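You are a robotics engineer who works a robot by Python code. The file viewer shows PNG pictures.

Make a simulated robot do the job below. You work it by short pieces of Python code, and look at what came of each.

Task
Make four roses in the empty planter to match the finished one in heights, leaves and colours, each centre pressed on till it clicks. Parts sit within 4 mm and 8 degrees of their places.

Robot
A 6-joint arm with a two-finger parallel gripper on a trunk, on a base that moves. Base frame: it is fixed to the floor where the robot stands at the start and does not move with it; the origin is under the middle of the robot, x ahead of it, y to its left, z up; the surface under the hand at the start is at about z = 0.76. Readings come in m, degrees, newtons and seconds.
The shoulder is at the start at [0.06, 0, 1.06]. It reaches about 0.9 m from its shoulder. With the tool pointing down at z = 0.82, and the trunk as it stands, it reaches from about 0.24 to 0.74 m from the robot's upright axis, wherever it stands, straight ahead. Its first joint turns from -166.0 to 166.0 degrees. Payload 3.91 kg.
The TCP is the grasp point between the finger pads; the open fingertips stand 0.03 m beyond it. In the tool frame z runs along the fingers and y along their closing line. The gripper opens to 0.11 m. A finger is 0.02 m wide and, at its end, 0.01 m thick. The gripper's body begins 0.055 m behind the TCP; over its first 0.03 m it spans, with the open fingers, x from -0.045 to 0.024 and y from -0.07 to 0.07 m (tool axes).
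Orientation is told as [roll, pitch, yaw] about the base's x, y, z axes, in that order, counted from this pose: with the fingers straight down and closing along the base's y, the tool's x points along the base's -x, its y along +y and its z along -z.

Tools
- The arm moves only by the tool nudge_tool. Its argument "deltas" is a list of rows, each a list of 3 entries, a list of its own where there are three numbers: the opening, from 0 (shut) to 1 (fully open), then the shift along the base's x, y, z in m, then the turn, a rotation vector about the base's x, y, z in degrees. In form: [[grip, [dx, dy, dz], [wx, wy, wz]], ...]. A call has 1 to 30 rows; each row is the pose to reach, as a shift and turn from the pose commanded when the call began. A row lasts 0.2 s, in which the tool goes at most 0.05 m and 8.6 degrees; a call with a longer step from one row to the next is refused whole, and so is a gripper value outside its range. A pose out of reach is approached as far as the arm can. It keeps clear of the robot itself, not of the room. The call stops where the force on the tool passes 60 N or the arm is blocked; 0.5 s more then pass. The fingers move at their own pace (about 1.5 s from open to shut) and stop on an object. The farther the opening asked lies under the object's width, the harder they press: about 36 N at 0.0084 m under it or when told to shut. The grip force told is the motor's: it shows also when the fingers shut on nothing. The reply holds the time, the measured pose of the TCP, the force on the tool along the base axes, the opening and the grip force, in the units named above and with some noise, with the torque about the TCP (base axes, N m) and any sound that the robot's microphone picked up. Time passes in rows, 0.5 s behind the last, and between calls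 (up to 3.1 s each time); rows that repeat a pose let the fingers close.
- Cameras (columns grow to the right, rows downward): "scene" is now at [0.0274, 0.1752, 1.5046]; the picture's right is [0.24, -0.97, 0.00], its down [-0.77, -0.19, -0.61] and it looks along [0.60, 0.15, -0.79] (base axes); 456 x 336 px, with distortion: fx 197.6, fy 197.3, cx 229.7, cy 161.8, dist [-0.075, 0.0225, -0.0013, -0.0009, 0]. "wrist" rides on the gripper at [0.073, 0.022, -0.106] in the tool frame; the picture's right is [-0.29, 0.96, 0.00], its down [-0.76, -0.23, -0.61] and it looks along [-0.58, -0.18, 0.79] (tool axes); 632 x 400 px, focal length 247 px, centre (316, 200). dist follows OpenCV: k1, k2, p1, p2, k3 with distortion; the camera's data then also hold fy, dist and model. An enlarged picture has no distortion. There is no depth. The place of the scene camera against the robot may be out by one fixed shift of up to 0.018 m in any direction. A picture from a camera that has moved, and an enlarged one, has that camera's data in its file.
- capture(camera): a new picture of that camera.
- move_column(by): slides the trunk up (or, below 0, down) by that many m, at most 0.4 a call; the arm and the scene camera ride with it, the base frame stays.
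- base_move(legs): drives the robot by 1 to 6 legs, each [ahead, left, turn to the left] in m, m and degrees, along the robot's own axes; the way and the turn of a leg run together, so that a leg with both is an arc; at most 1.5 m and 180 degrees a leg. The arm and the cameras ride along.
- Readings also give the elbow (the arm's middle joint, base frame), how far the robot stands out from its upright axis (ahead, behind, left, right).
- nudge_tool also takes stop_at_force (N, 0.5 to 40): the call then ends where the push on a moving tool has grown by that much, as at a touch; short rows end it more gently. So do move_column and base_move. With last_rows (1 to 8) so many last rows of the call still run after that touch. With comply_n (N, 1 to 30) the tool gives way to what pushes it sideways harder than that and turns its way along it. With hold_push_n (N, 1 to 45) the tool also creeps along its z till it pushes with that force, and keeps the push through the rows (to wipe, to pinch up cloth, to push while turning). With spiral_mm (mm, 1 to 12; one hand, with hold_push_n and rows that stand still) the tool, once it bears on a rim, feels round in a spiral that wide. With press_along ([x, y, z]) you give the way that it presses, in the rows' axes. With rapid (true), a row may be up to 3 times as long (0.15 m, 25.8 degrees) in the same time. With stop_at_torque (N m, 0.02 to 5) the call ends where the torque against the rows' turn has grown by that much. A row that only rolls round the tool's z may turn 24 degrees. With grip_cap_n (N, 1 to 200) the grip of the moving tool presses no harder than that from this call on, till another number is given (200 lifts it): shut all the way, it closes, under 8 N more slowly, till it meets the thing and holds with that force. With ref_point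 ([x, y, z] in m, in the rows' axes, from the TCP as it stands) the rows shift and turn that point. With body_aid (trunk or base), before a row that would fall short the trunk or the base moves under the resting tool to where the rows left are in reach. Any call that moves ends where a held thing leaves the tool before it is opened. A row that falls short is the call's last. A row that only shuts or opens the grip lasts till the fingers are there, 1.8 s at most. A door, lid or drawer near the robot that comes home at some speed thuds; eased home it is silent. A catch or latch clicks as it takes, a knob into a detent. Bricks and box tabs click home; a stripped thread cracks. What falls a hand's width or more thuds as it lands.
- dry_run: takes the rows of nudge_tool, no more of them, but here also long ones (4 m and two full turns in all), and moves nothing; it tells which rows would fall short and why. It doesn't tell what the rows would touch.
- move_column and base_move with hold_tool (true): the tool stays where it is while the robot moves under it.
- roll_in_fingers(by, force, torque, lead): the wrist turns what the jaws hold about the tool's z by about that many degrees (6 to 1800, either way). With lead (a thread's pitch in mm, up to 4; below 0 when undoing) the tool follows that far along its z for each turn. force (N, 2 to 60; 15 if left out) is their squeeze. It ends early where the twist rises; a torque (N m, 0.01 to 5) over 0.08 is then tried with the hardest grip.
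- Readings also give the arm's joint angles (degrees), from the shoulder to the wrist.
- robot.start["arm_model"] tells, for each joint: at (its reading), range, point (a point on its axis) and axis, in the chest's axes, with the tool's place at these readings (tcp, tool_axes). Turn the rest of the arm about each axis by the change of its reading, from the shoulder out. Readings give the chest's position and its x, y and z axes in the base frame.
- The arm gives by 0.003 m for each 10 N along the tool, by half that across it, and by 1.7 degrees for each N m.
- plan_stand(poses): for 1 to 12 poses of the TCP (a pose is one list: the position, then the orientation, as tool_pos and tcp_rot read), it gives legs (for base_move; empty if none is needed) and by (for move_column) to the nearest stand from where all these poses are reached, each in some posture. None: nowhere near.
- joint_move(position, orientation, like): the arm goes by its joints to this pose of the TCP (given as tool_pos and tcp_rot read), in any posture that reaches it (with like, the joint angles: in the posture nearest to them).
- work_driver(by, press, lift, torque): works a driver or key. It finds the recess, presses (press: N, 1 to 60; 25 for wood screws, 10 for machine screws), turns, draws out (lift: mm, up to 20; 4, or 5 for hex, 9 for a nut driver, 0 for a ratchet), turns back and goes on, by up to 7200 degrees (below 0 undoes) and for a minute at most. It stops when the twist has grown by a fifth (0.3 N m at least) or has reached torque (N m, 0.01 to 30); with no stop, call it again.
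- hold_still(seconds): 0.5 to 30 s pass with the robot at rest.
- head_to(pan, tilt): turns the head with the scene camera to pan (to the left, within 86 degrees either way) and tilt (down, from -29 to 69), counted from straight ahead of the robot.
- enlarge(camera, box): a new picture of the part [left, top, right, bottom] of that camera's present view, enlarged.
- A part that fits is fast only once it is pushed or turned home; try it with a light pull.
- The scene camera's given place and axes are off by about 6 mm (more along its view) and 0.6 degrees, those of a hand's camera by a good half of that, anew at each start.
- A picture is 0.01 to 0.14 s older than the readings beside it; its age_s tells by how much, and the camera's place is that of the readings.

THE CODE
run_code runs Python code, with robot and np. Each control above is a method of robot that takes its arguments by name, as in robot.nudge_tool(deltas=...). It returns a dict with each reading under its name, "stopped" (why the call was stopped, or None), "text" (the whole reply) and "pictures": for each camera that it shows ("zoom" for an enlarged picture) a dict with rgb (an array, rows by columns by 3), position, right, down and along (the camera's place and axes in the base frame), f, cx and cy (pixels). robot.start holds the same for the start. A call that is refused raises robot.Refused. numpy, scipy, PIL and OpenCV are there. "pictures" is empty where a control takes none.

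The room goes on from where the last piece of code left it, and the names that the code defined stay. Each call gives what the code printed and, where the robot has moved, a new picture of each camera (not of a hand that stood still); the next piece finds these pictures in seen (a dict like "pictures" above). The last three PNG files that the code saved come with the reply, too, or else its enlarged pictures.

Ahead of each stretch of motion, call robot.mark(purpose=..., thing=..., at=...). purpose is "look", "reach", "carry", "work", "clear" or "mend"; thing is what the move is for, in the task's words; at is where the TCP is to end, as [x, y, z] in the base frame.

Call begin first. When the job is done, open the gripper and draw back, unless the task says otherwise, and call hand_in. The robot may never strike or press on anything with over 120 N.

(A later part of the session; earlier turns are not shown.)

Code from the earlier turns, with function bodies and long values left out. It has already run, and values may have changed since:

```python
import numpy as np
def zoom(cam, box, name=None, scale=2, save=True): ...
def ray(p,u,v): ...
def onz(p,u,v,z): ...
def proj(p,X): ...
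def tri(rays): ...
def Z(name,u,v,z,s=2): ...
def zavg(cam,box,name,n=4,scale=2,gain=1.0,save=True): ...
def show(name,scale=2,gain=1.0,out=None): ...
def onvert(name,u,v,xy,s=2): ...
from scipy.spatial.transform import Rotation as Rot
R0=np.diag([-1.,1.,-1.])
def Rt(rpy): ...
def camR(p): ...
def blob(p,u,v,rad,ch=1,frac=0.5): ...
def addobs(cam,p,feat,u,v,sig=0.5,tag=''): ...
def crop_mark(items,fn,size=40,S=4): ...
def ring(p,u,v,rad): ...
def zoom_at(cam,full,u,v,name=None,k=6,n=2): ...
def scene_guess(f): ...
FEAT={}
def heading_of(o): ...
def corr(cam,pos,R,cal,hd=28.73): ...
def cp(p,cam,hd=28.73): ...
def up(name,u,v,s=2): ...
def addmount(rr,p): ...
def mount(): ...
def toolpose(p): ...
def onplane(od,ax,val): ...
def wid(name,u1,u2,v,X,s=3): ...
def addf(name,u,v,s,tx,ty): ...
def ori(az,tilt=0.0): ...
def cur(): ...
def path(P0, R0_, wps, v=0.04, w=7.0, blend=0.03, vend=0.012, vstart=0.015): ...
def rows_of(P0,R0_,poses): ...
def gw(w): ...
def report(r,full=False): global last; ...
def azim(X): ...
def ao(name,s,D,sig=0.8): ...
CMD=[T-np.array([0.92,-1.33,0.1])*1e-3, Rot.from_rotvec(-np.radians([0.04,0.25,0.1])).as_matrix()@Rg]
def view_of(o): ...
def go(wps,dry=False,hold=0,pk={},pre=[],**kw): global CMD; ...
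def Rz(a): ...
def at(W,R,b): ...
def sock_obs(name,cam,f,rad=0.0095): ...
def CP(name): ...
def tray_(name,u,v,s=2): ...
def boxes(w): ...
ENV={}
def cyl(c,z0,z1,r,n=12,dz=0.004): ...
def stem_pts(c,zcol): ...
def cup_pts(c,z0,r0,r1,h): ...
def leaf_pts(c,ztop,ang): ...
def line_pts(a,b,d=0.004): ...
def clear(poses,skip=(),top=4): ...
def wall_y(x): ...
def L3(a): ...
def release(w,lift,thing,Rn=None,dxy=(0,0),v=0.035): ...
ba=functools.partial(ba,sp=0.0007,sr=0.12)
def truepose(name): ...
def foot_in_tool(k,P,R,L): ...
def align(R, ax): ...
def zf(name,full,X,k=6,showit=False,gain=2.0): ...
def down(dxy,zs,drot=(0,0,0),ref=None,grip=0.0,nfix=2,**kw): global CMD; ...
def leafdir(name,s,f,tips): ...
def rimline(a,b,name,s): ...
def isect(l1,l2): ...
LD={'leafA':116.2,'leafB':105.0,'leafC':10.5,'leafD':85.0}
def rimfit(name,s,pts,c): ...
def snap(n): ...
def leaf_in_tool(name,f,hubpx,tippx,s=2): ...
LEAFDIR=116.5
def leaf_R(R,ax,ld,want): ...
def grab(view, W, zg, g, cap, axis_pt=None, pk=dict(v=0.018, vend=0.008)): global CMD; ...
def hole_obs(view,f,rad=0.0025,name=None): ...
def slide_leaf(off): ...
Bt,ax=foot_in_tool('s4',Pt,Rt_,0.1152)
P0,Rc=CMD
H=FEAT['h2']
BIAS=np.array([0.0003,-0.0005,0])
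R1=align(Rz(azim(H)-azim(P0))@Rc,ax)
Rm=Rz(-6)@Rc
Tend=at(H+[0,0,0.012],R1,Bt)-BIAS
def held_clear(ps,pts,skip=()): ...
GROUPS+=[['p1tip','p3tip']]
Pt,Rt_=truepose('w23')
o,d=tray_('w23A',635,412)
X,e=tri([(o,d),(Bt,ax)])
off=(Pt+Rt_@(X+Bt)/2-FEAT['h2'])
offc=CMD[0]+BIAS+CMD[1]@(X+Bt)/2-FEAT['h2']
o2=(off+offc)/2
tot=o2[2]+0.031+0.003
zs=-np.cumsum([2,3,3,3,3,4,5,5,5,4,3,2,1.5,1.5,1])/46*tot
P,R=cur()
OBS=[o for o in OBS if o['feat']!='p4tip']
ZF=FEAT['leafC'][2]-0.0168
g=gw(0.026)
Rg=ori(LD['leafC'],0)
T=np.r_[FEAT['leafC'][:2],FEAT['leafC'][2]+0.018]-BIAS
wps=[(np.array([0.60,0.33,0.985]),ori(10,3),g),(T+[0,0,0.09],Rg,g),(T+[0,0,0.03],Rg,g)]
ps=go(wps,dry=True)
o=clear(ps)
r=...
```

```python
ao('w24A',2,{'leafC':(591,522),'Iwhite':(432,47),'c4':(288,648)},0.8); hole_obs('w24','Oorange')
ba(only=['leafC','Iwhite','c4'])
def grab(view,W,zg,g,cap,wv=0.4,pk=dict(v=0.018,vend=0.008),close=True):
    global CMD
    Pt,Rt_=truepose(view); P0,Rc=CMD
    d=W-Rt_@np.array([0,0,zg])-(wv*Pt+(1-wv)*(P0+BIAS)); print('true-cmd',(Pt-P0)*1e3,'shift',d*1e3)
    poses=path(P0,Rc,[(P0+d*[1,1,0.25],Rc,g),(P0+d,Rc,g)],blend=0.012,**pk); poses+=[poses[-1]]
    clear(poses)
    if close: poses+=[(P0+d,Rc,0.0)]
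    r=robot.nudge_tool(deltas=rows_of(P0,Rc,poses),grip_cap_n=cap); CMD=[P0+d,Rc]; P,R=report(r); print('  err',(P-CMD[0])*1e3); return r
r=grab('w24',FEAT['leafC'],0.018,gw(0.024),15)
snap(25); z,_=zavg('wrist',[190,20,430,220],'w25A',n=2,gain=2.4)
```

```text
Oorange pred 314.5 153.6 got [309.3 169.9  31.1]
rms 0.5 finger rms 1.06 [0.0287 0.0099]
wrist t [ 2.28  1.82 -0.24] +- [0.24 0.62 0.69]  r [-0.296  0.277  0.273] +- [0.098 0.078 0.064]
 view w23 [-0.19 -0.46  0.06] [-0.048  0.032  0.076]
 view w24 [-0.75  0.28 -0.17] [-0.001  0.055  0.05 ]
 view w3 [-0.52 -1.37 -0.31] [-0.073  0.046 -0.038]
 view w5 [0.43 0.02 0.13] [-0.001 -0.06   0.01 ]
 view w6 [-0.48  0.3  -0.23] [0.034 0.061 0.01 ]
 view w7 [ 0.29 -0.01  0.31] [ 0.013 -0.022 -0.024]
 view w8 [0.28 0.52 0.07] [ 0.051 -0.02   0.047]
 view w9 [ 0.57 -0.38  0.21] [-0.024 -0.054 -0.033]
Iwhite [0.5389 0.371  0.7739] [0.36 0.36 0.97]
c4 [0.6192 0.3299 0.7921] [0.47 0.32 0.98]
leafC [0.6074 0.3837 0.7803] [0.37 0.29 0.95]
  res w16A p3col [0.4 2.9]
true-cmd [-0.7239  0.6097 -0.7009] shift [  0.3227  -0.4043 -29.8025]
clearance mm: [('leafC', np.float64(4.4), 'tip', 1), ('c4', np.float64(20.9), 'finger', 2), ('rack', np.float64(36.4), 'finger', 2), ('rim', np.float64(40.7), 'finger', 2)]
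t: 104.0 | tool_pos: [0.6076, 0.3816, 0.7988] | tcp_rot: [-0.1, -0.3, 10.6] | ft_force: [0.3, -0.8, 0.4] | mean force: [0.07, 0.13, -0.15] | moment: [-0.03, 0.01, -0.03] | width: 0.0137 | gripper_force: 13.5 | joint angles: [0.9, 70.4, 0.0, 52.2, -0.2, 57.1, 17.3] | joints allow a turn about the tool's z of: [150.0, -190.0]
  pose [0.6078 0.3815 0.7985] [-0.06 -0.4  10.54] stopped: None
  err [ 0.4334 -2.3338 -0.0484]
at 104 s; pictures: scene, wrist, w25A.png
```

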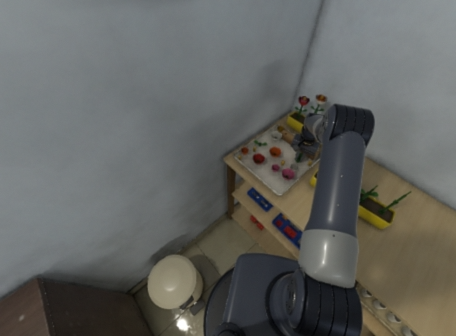

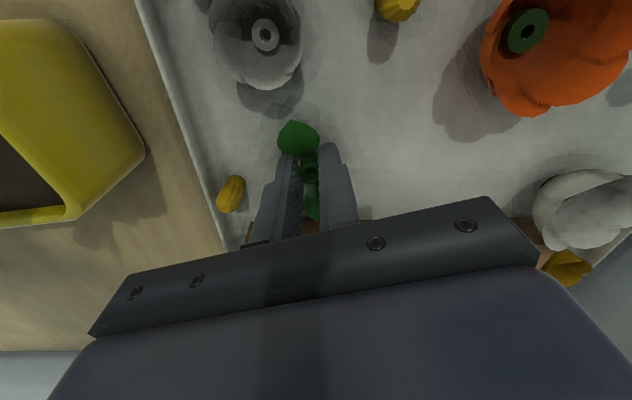

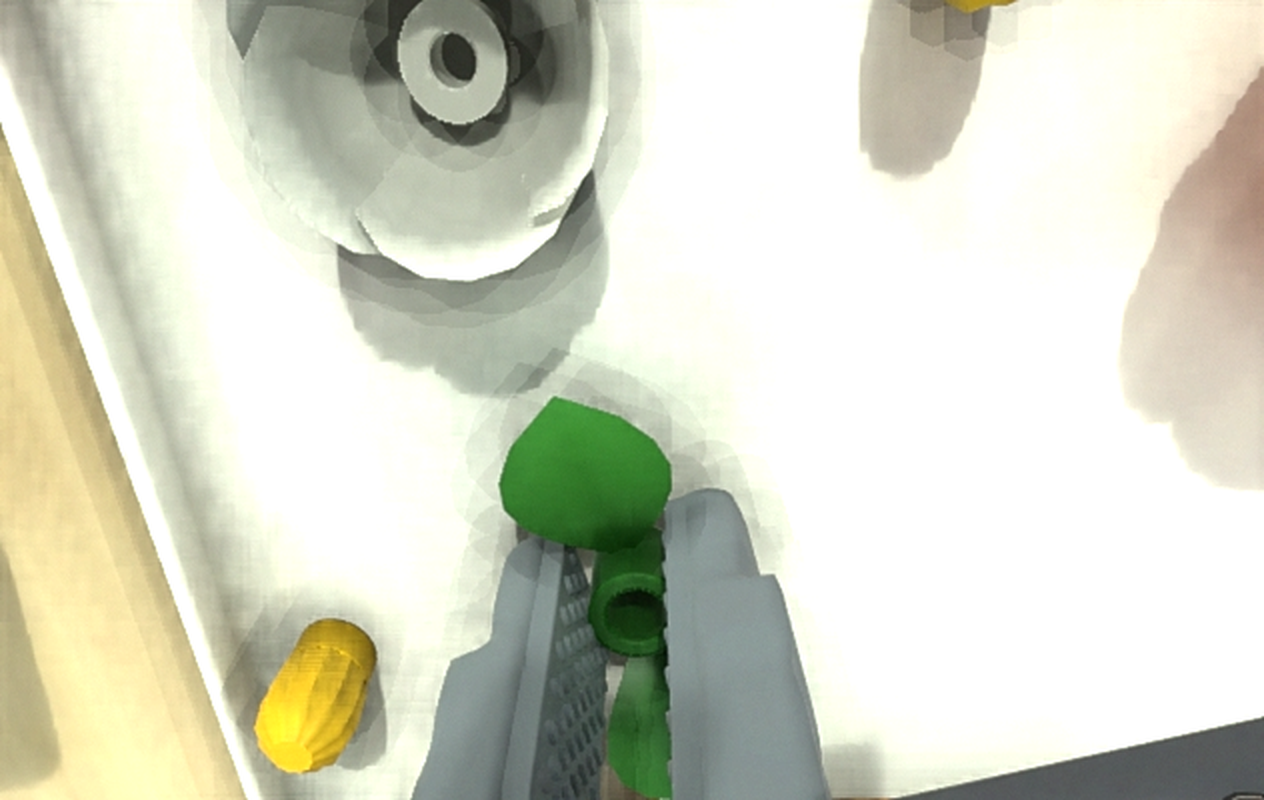

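```python
ao('w25A',2,{'Iwhite':(453,60),'c4':(289,756)},0.8); hole_obs('w25','Oorange')
ba(verbose=False)
hub,ax,ld=leaf_in_tool('w25A','leafC',(634,615),(555,397))
HB=hub-ax*0.0168; HELDW=0.014
P0,Rc=CMD
R1=leaf_R(Rc,ax,ld,LEAFDIR+180); print(Rot.from_matrix(R1@R0.T).as_euler('xyz',degrees=True))
del ENV['leafC']
ZS=FEAT['h1'][2]; TIP={1:ZS+0.1055,2:ZS+0.1555,3:ZS+0.1055,4:ZS+0.1555}
W=np.r_[FEAT['h2'][:2],TIP[2]]
Tend=at(W+[0,0,0.005],R1,HB)-BIAS; Tseat=at(np.r_[W[:2],ZS+0.0835],R1,HB)
wps=[(P0+[0,0,0.06],Rc,0),(np.array([0.595,0.31,0.99]),Rz(55)@Rc,0),(Tend+[0.002,0.01,0.03],R1,0),(Tend,R1,0)]
ps=go(wps,dry=True); o=clear(ps); clear([(Tseat,R1,gw(0.026))])
LP=np.vstack([hub+s*ld*t+ax*q for s in(1,-1) for t in np.linspace(0,0.035,8) for q in(0.004,-0.008)]+[HB]); held_clear(ps[1:],LP)
robot.mark(purpose='carry', thing='leaf pair', at=L3(Tseat))
r=go(wps,hold=2); snap(26)
zf('w26B','w26',FEAT['h2']+[0,0,0.04],showit=True,gain=2.4)
zf('s26A','s26',W-[0,0,0.02],showit=True)
```

```text
Oorange pred 316.8 169.1 got [307.4 185.2  37.9]
hub [-0.8624 -0.2726 17.6556] axis [-0.0062  0.     -1.    ] leaf angle in tool 1.5944376634039763 0.03474170489261239
[ -0.      -0.3575 118.0945]
20 rows; every row is in reach
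clearance mm: [('p2', np.float64(10.4), 'tip', 19), ('c4', np.float64(30.7), 'tip', 0), ('rack', np.float64(39.2), 'tip', 0), ('Iwhite', np.float64(42.0), 'tip', 0)]
clearance mm: [('p2', np.float64(7.3), 'tip', 0), ('l3', np.float64(44.1), 'tip', 0), ('l1', np.float64(44.8), 'tip', 0), ('p3', np.float64(58.8), 'tip', 0)]
held part clearance mm: [('p2', 5.4), ('Iwhite', 29.5), ('rack', 32.4), ('c4', 52.1)]
t: 108.6 | tool_pos: [0.5619, 0.1563, 1.0117] | tcp_rot: [0.0, -0.5, 117.5] | ft_force: [-0.5, -0.1, -0.4] | mean force: [-0.03, 0.02, -0.47] | moment: [0.01, 0.0, -0.04] | width: 0.0137 | gripper_force: 14.0 | joint angles: [22.5, 36.2, 0.0, 75.8, 0.5, 68.2, -111.6] | joints allow a turn about the tool's z of: [280.0, -60.0]
  pose [0.5617 0.158  1.0121] [  0.09  -0.5  117.48] stopped: None
  err mm [-0.27  1.17 -0.51] deg [ 0.08  0.14 -0.61] 22 rows
at 109 s; pictures: scene, wrist, w26B.png, s26A.png
```

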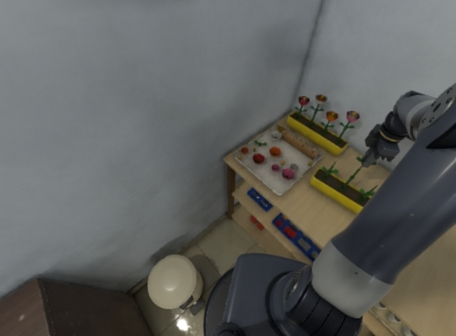

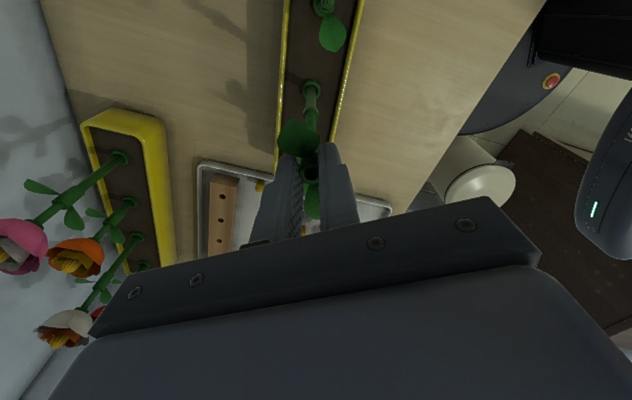

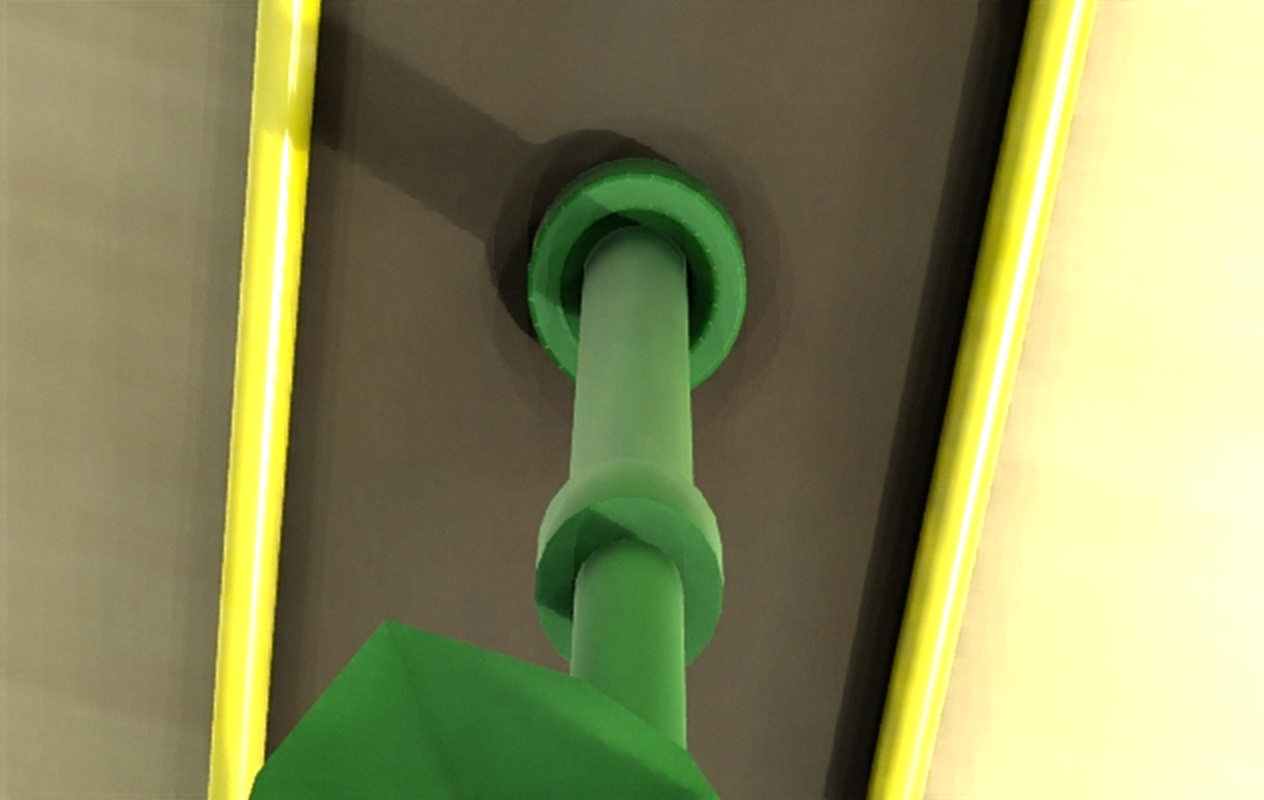

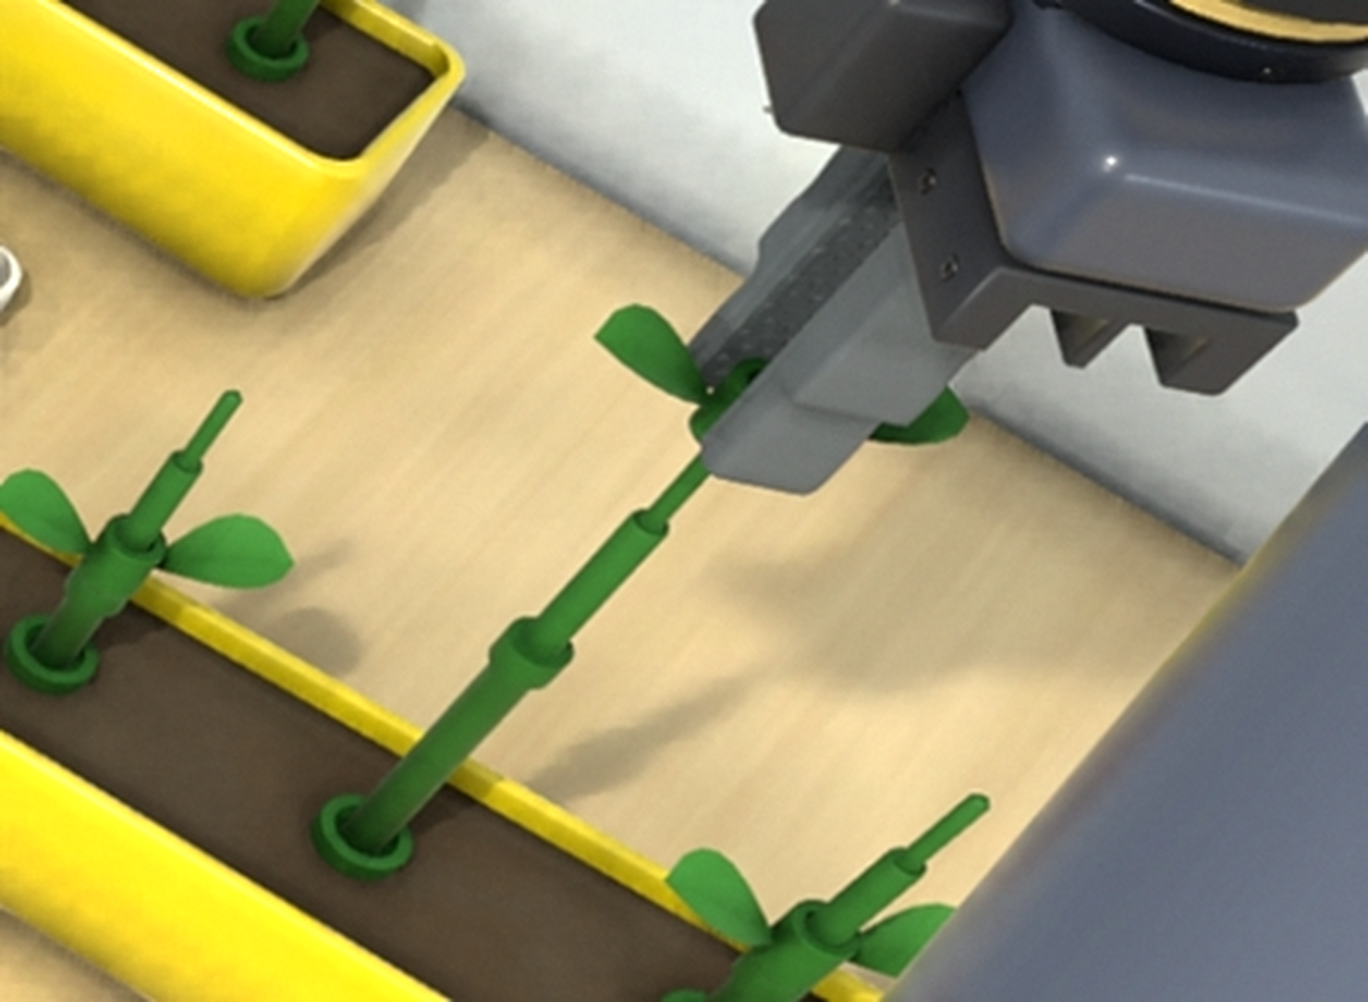

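```python
ao('w26B',2,{'h2':(637,287),'p2col':(629,595)},1.0)
ao('s26A',3,{'p2col':(546,641),'p2sh':(652,522),'p1tip':(232,399),'p3tip':(979,804)},0.7)
GROUPS+=[['p2col','p4col'],['p2sh','p4sh']]
ba(only=['h2','p2col','p2sh','p4col','p4sh'])
Pt,Rt_=truepose('w26'); print('true-cmd',(Pt-CMD[0])*1e3)
for sgn in (1,-1): print('leaf tip scene',proj(CP('s26A'),Pt+Rt_@(hub+sgn*ld*0.0348+ax*0.0036))*3+1)
axis=np.r_[(FEAT['h2'][:2]+FEAT['p2col'][:2]+FEAT['p2sh'][:2])/3,ZS+0.129]
off=Pt+Rt_@HB-axis; offc=CMD[0]+BIAS+CMD[1]@HB-axis; print('hub bottom - shoulder',off*1e3,offc*1e3)
d=Rt_@ld; print('leaf dir',np.degrees(np.arctan2(d[1],d[0]))%180)
z,_=zavg('wrist',[0,140,180,290],'w26C',n=2,gain=2.0)
```

```text
rms 0.49 finger rms 1.1 [0.0289 0.0099]
wrist t [ 2.36  1.69 -0.19] +- [0.24 0.59 0.66]  r [-0.287  0.255  0.28 ] +- [0.092 0.075 0.062]
 view w25 [-0.61  0.71 -0.52] [0.004 0.039 0.022]
 view w26 [ 0.11 -0.66 -0.21] [-0.083 -0.024 -0.   ]
 view w3 [-0.46 -1.38 -0.27] [-0.072  0.039 -0.039]
 view w5 [0.42 0.05 0.13] [ 0.004 -0.06   0.011]
 view w6 [-0.51  0.35 -0.19] [0.04  0.061 0.012]
 view w7 [ 0.37 -0.03  0.35] [ 0.013 -0.029 -0.027]
 view w8 [0.3  0.58 0.14] [ 0.047 -0.013  0.061]
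 view w9 [ 0.57 -0.32  0.23] [-0.018 -0.055 -0.03 ]
h2 [0.562  0.1574 0.8177] [0.31 0.25 0.92]
p2col [0.5622 0.1573 0.902 ] [0.37 0.37 1.09]
p2sh [0.5629 0.1575 0.9463] [1.46 0.56 1.37]
p4col [ 0.5651 -0.0016  0.902 ] [0.68 0.83 1.1 ]
p4sh [ 0.5665 -0.0038  0.9463] [1.19 1.61 1.36]
  res w16A p3col [0.4 2.9]
true-cmd [-0.1218  0.3616 -0.8396]
leaf tip scene [[974.2787 414.9427]]
leaf tip scene [[597.1021 332.6542]]
hub bottom - shoulder [-0.7442  0.7579 30.6609] [-0.2617 -0.1069 31.5   ]
leaf dir 115.884217364686
at 109 s; pictures: w26C.png
```

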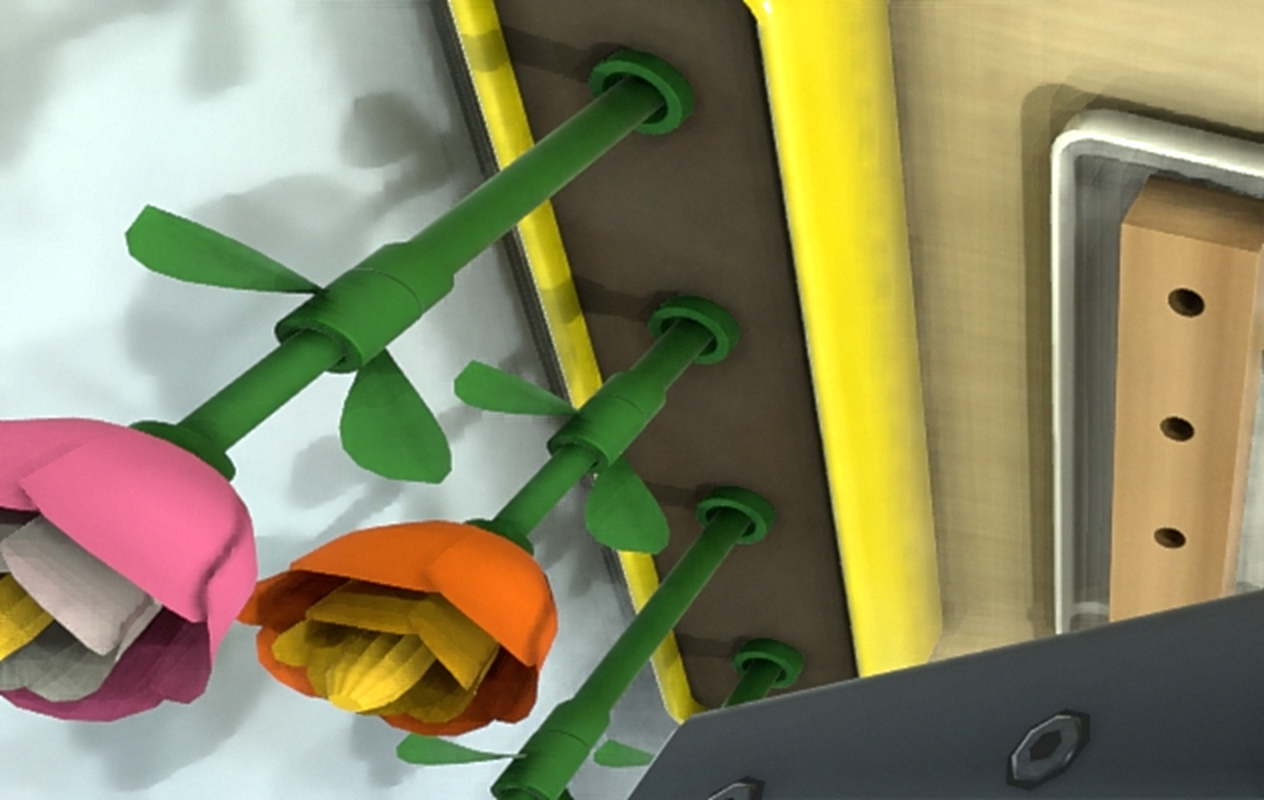

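```python
ao('w26C',2,{'m4':(637,97),'m3':(691,334),'m2':(734,519),'m1':(768,669),'s4hole':(1186,302),'s3hole':(1177,428),'s2hole':(1170,537)},1.0)
ba(verbose=False)
for a,b,c,d in [((920,454),(444,483),(1171,440),(147,205)),((654,541),(657,555),(890,526),(471,361))]:
    A,e1=tri([up('sA2',*a,3),up('w26C',*b)]); B,e2=tri([up('sA2',*c,3),up('w26C',*d)]); print(np.degrees(np.arctan2(*(A-B)[1::-1])),A,B,e1[0],e2[0])
d=FEAT['m1']-FEAT['m4']; e=FEAT['h1']-FEAT['h4']; print('axes',np.degrees(np.arctan2(d[1],d[0])),np.degrees(np.arctan2(e[1],e[0])))
r=slide_leaf((off+offc)/2)
P,R=cur(); print('hub bottom',P+R@HB)
```

```text
110.54892852445633 [0.7896 0.3207 0.9211] [0.8141 0.2555 0.9206] 0.000418303365538791 0.00010366134620138045
111.35841566748844 [0.7969 0.3997 0.8719] [0.822  0.3354 0.8706] 0.00014342397320302893 3.365879902134686e-05
axes 84.70182656885666 91.46924226716014
t: 113.9 | tool_pos: [0.563, 0.1537, 0.9353] | tcp_rot: [0.2, -0.5, 117.9] | ft_force: [-1.2, -0.1, 0.4] | moment: [-0.01, 0.01, 0.01] | width: 0.0137 | gripper_force: 13.5 | joint angles: [22.7, 42.8, 0.0, 79.8, 0.6, 57.6, -112.3] | joints allow a turn about the tool's z of: [280.0, -60.0] | stopped in row 23: the force on the tool changed by as much as was asked; the commanded pose now lies on the row's line, as far along as the tool got
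  pose [0.5633 0.1575 0.9347] [  0.05  -0.48 118.03] stopped: stopped in row 23: the force on the tool changed by as much as was asked; the commanded pose now lies on the row's line, as far along as the tool got
  err mm [0.77 0.97 0.68] deg [ 0.09  0.1  -0.07] 23 rows
hub bottom [0.563  0.1585 0.9002]
at 114 s; pictures: scene, wrist
```

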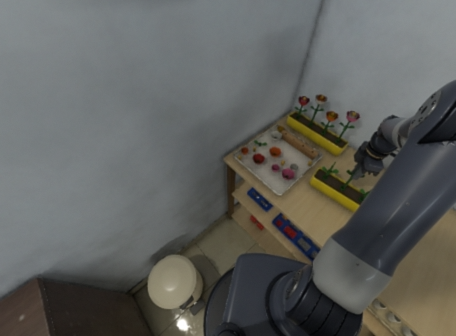

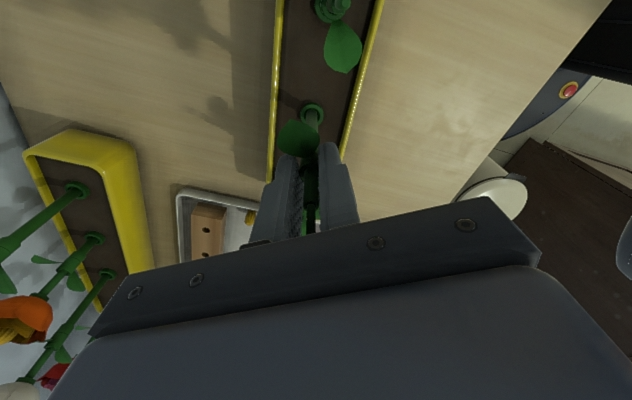

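```python
_M=mount()
def mount(): return _M
ENV['l2']=leaf_pts(FEAT['h2'],0.918,116.5)
r=release(0.026,0.083,'leaf pair')
g=gw(0.026)
Rg=ori(LD['leafA'],17); T=at(FEAT['leafA'],Rg,np.array([0,0,0.0195]))-BIAS
robot.mark(purpose='reach', thing='leaf pair', at=L3(T))
wps=[(np.array([0.56,0.40,0.99]),ori(116,12),g),(T+[0.005,-0.01,0.08],Rg,g),(T+[0,0,0.03],Rg,g)]
ps=go(wps,dry=True); o=clear(ps); clear([(T,Rg,g)])
if min(v[0] for k,v in o.items())>0.006:
    r=go(wps,hold=1); snap(27)
    z,_=zavg('wrist',[170,20,470,220],'w27A',n=2,gain=2.2)
```

```text
t: 116.2 | tool_pos: [0.5654, 0.1564, 1.0209] | tcp_rot: [-0.3, -0.7, 117.9] | ft_force: [0.1, 0.0, 0.3] | moment: [0.03, 0.0, -0.03] | width: 0.0255 | gripper_force: 0.1 | joint angles: [22.7, 35.9, 0.0, 75.1, 0.8, 69.0, -112.3] | joints allow a turn about the tool's z of: [280.0, -60.0]
  pose [0.5627 0.1586 1.0191] [ -0.36  -0.66 118.07] stopped: None
  err mm [0.21 2.09 1.39] deg [ 0.43 -0.17 -0.02] 6 rows
15 rows; every row is in reach
clearance mm: [('p2', np.float64(13.3), 'tip', 0), ('wall', np.float64(14.8), 'body', 14), ('c2', np.float64(18.6), 'tip', 14), ('leafA', np.float64(19.9), 'tip', 14)]
clearance mm: [('leafA', np.float64(3.8), 'tip', 0), ('c2', np.float64(12.5), 'tip', 0), ('wall', np.float64(14.8), 'body', 0), ('rim', np.float64(15.7), 'tip', 0)]
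t: 120.2 | tool_pos: [0.5604, 0.5729, 0.8292] | tcp_rot: [0.1, -17.1, 115.9] | ft_force: [-0.1, -0.3, -0.4] | moment: [-0.01, 0.01, -0.01] | width: 0.0255 | gripper_force: 0.0 | joint angles: [-10.6, 78.3, 0.0, 30.5, 17.9, 68.1, -83.0] | joints allow a turn about the tool's z of: [250.0, -90.0]
  pose [0.5594 0.5745 0.8284] [  0.17 -16.94 115.87] stopped: None
  err mm [-0.09  1.18 -0.31] deg [-0.13  0.12 -0.28] 16 rows
at 120 s; pictures: scene, wrist, w27A.png
```

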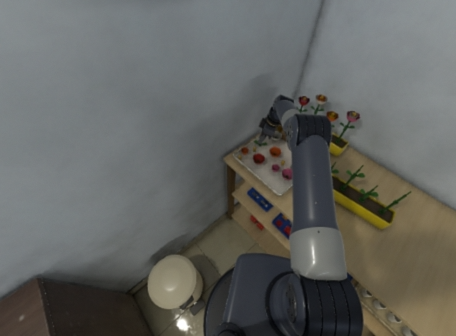

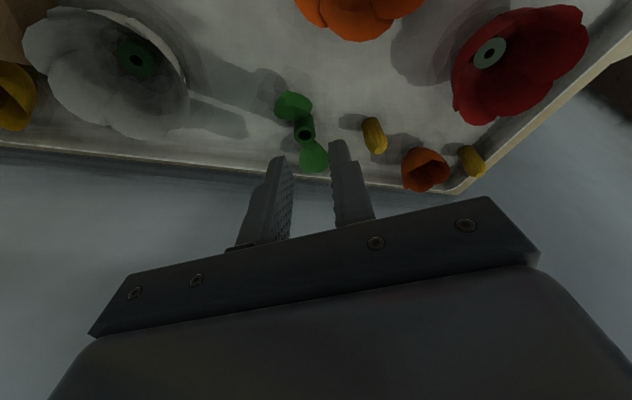

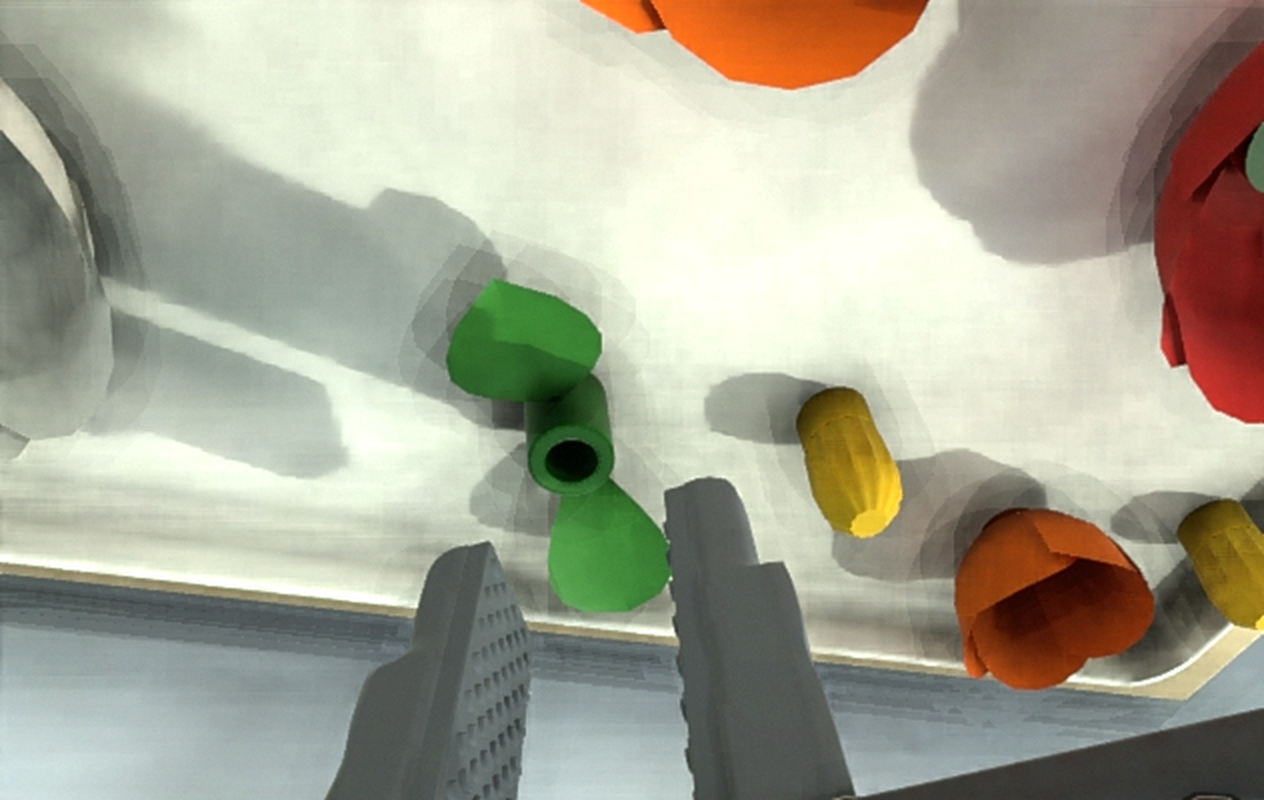

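```python
BIAS=np.array([0.0001,-0.0002,0])
ao('w27A',2,{'leafA':(571,461),'c2':(868,522)},0.8); hole_obs('w27','Ored'); hole_obs('w27','Owhite')
z,_=zavg('wrist',[390,120,510,205],'w27B',n=2,gain=2.6)
ba(only=['leafA','c2','Ored','Owhite'])
r=grab('w27',FEAT['leafA'],0.0195,gw(0.024),15)
snap(28); z,_=zavg('wrist',[230,70,430,210],'w28A',n=2,gain=2.6)
```

```text
Ored pred 312.5 198.9 got [301.2 199.2  29.7]
  Owhite pred 314.6 201.4 got [305.6 199.2  32.4]
rms 0.5 finger rms 1.08 [0.029  0.0099]
wrist t [ 2.45  1.47 -0.05] +- [0.22 0.56 0.62]  r [-0.303  0.239  0.271] +- [0.082 0.07  0.057]
 view w26 [ 0.07 -0.82  0.1 ] [-0.053 -0.006 -0.027]
 view w27 [-0.52 -0.08  0.28] [0.012 0.025 0.046]
 view w3 [-0.41 -1.41 -0.32] [-0.071  0.028 -0.028]
 view w5 [0.4  0.09 0.12] [ 0.009 -0.056  0.012]
 view w6 [-0.55  0.39 -0.13] [0.043 0.063 0.014]
 view w7 [ 0.44 -0.05  0.3 ] [ 0.011 -0.032 -0.024]
 view w8 [0.25 0.59 0.21] [ 0.05  -0.012  0.063]
 view w9 [ 0.57 -0.29  0.24] [-0.016 -0.055 -0.028]
Ored [0.4627 0.5177 0.7737] [0.41 0.38 0.87]
Owhite [0.6461 0.5452 0.7736] [0.37 0.4  0.88]
c2 [0.5094 0.5763 0.7917] [0.49 0.5  0.89]
leafA [0.5576 0.5781 0.7797] [0.4  0.43 0.88]
  res w16A p3col [0.4 2.9]
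true-cmd [-0.7249  1.109   0.0019] shift [  0.9554  -0.6125 -30.3623]
clearance mm: [('leafA', np.float64(3.4), 'tip', 2), ('c2', np.float64(14.4), 'tip', 2), ('wall', np.float64(15.3), 'body', 1), ('rim', np.float64(16.8), 'tip', 2)]
t: 122.2 | tool_pos: [0.5612, 0.5718, 0.7994] | tcp_rot: [0.0, -16.8, 116.0] | ft_force: [-0.2, 0.5, -0.6] | mean force: [-0.14, 0.05, -0.21] | moment: [0.0, 0.02, 0.01] | width: 0.0138 | gripper_force: 13.2 | joint angles: [-10.5, 81.7, 0.0, 28.8, 18.0, 66.7, -83.6] | joints allow a turn about the tool's z of: [250.0, -80.0]
  pose [0.5604 0.5733 0.7988] [  0.19 -16.78 115.86] stopped: None
  err [0.0221 0.5797 0.4525]
at 122 s; pictures: scene, wrist, w27B.png, w28A.png
```

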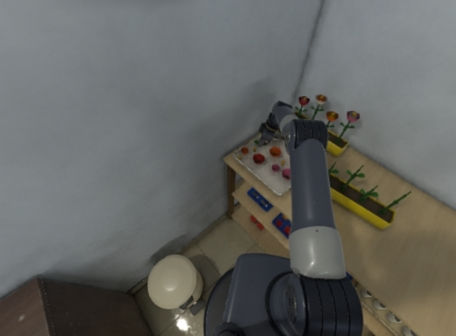

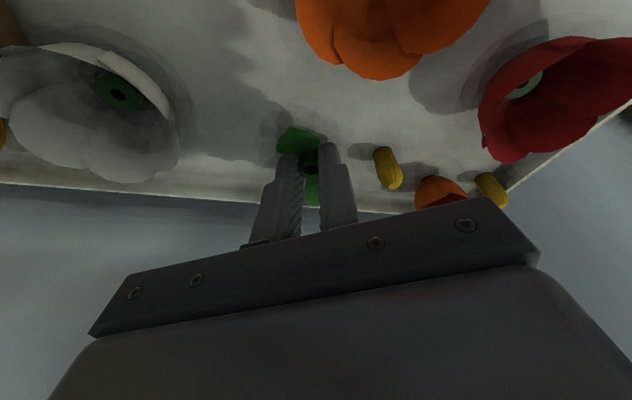

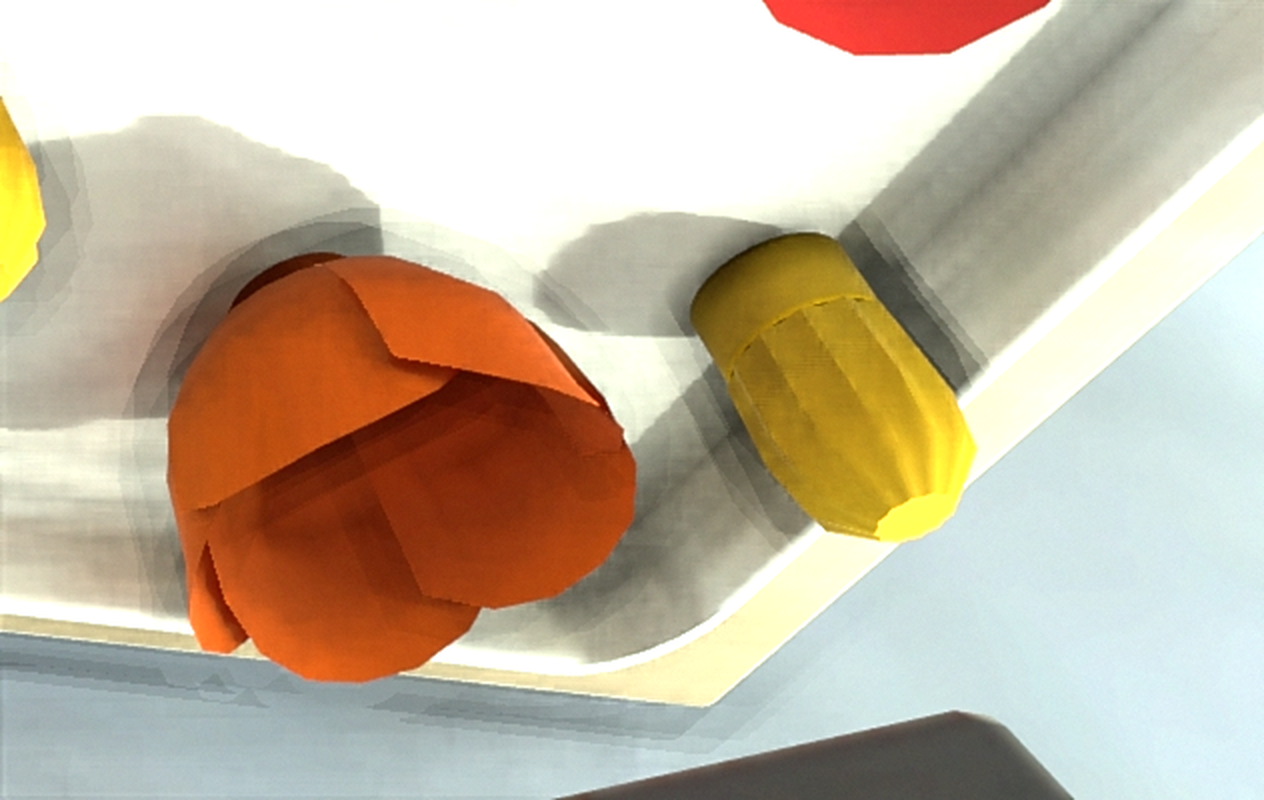

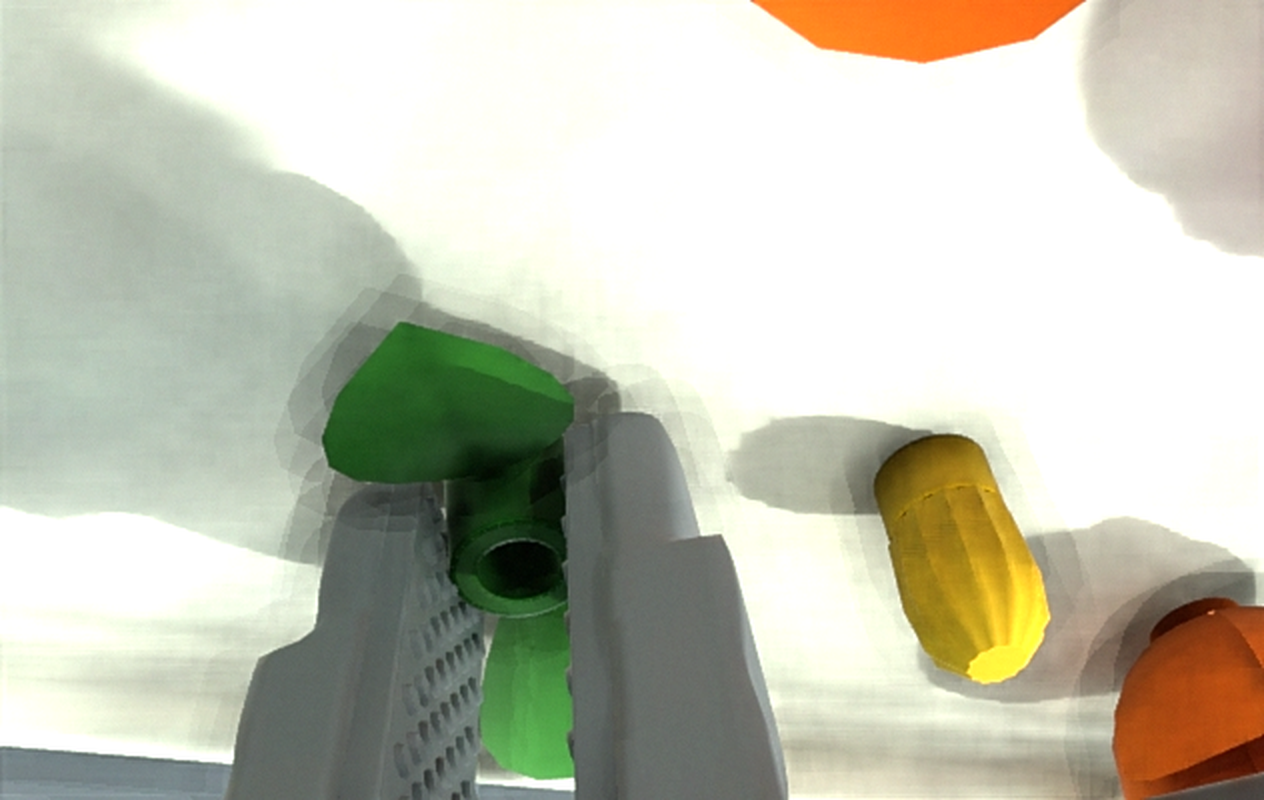

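```python
ao('w28A',2,{'c2':(997,664)},0.8); ao('w27B',2,{'c1':(915,516)},1.5); hole_obs('w28','Owhite')
ba(verbose=False)
def on_level(name,px,level_pt,ax,s=2):
    o,d=tray_(name,*px,s); return o+d*np.dot(level_pt-o,ax)/np.dot(d,ax)
def leaf_in_tool(name,f,hubpx,tippx,s=2):
    P,R=truepose(name); q=R.T@(FEAT[f]-P); ax=R.T@np.array([0,0,1.])
    hub=on_level(name,hubpx,q,ax,s); tip=on_level(name,tippx,q+0.0036*ax,ax,s)
    ax[1]=0; ax/=np.linalg.norm(ax)
    d=tip-hub; d-=ax*np.dot(d,ax); print('hub',hub*1e3,q*1e3,'axis',ax,'leaf angle in tool',np.degrees(np.arcsin(d[1]/np.linalg.norm(d))),np.linalg.norm(d))
    return hub,ax,d/np.linalg.norm(d)
hub,ax,ld=leaf_in_tool('w28A','leafA',(520,569),(401,322))
HB=hub-ax*0.0168
P0,Rc=CMD
R1=leaf_R(Rc,ax,ld,LEAFDIR+0.5+180); print(Rot.from_matrix(R1@R0.T).as_euler('xyz',degrees=True))
del ENV['leafA']
ZS=FEAT['h1'][2]; TIP={1:ZS+0.1055,2:ZS+0.1555,3:ZS+0.1055,4:ZS+0.1555}
W=np.r_[FEAT['h4'][:2],TIP[4]]
Tend=at(W+[0,0,0.005],R1,HB)-BIAS; Tseat=at(np.r_[W[:2],ZS+0.0835],R1,HB)
wps=[(P0+[0,-0.005,0.07],Rc,0),(np.array([0.53,0.33,1.035]),Rc,0),(Tend+[-0.004,0.01,0.03],R1,0),(Tend,R1,0)]
ps=go(wps,dry=True); o=clear(ps); clear([(Tseat,R1,gw(0.026))])
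LP=np.vstack([hub+s*ld*t+ax*q for s in(1,-1) for t in np.linspace(0,0.035,8) for q in(0.004,-0.008)]+[HB]); o2=held_clear(ps[1:],LP)
robot.mark(purpose='carry', thing='leaf pair', at=L3(Tseat))
assert min(v[0] for v in o.values())>0.005
r=go(wps,hold=2); snap(29)
zf('w29B','w29',FEAT['h4']+[0,0,0.05],showit=True,gain=2.4,k=4.5)
zf('s29A','s29',W-[0,0,0.03],showit=True)
```

```text
Owhite pred 316.0 201.5 got [309.5 186.8  36. ]
hub [ 0.7425  0.2134 19.8776] [ 0.9802  0.6872 19.8071] axis [-0.2888  0.     -0.9574] leaf angle in tool 0.7016540163094624 0.03516025115367024
[  0.     -16.7845 117.7017]
21 rows; every row is in reach
clearance mm: [('p4', np.float64(11.1), 'tip', 20), ('wall', np.float64(16.5), 'body', 0), ('c2', np.float64(19.0), 'tip', 0), ('rim', np.float64(25.1), 'tip', 0)]
clearance mm: [('p4', np.float64(8.2), 'tip', 0), ('l3', np.float64(47.0), 'tip', 0), ('p3', np.float64(57.4), 'tip', 0), ('planter', np.float64(89.0), 'tip', 0)]
held part clearance mm: [('p4', 5.3), ('Oorange', 35.5), ('p2', 35.5), ('wall', 36.5)]
t: 127.7 | tool_pos: [0.5694, -0.0059, 1.013] | tcp_rot: [-0.2, -17.0, 117.5] | ft_force: [-0.2, 0.7, 0.3] | mean force: [0.0, 0.11, 0.03] | moment: [0.01, -0.04, 0.01] | width: 0.0137 | gripper_force: 12.9 | joint angles: [45.8, 44.6, 0.0, 62.8, 12.2, 84.5, -137.1] | joints allow a turn about the tool's z of: [310.0, -30.0]
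  pose [ 0.5689 -0.0059  1.0137] [ -0.19 -17.01 117.41] stopped: None
  err mm [ 0.38  0.78 -0.29] deg [ 0.28 -0.06 -0.35] 23 rows
at 128 s; pictures: scene, wrist, w29B.png, s29A.png
```

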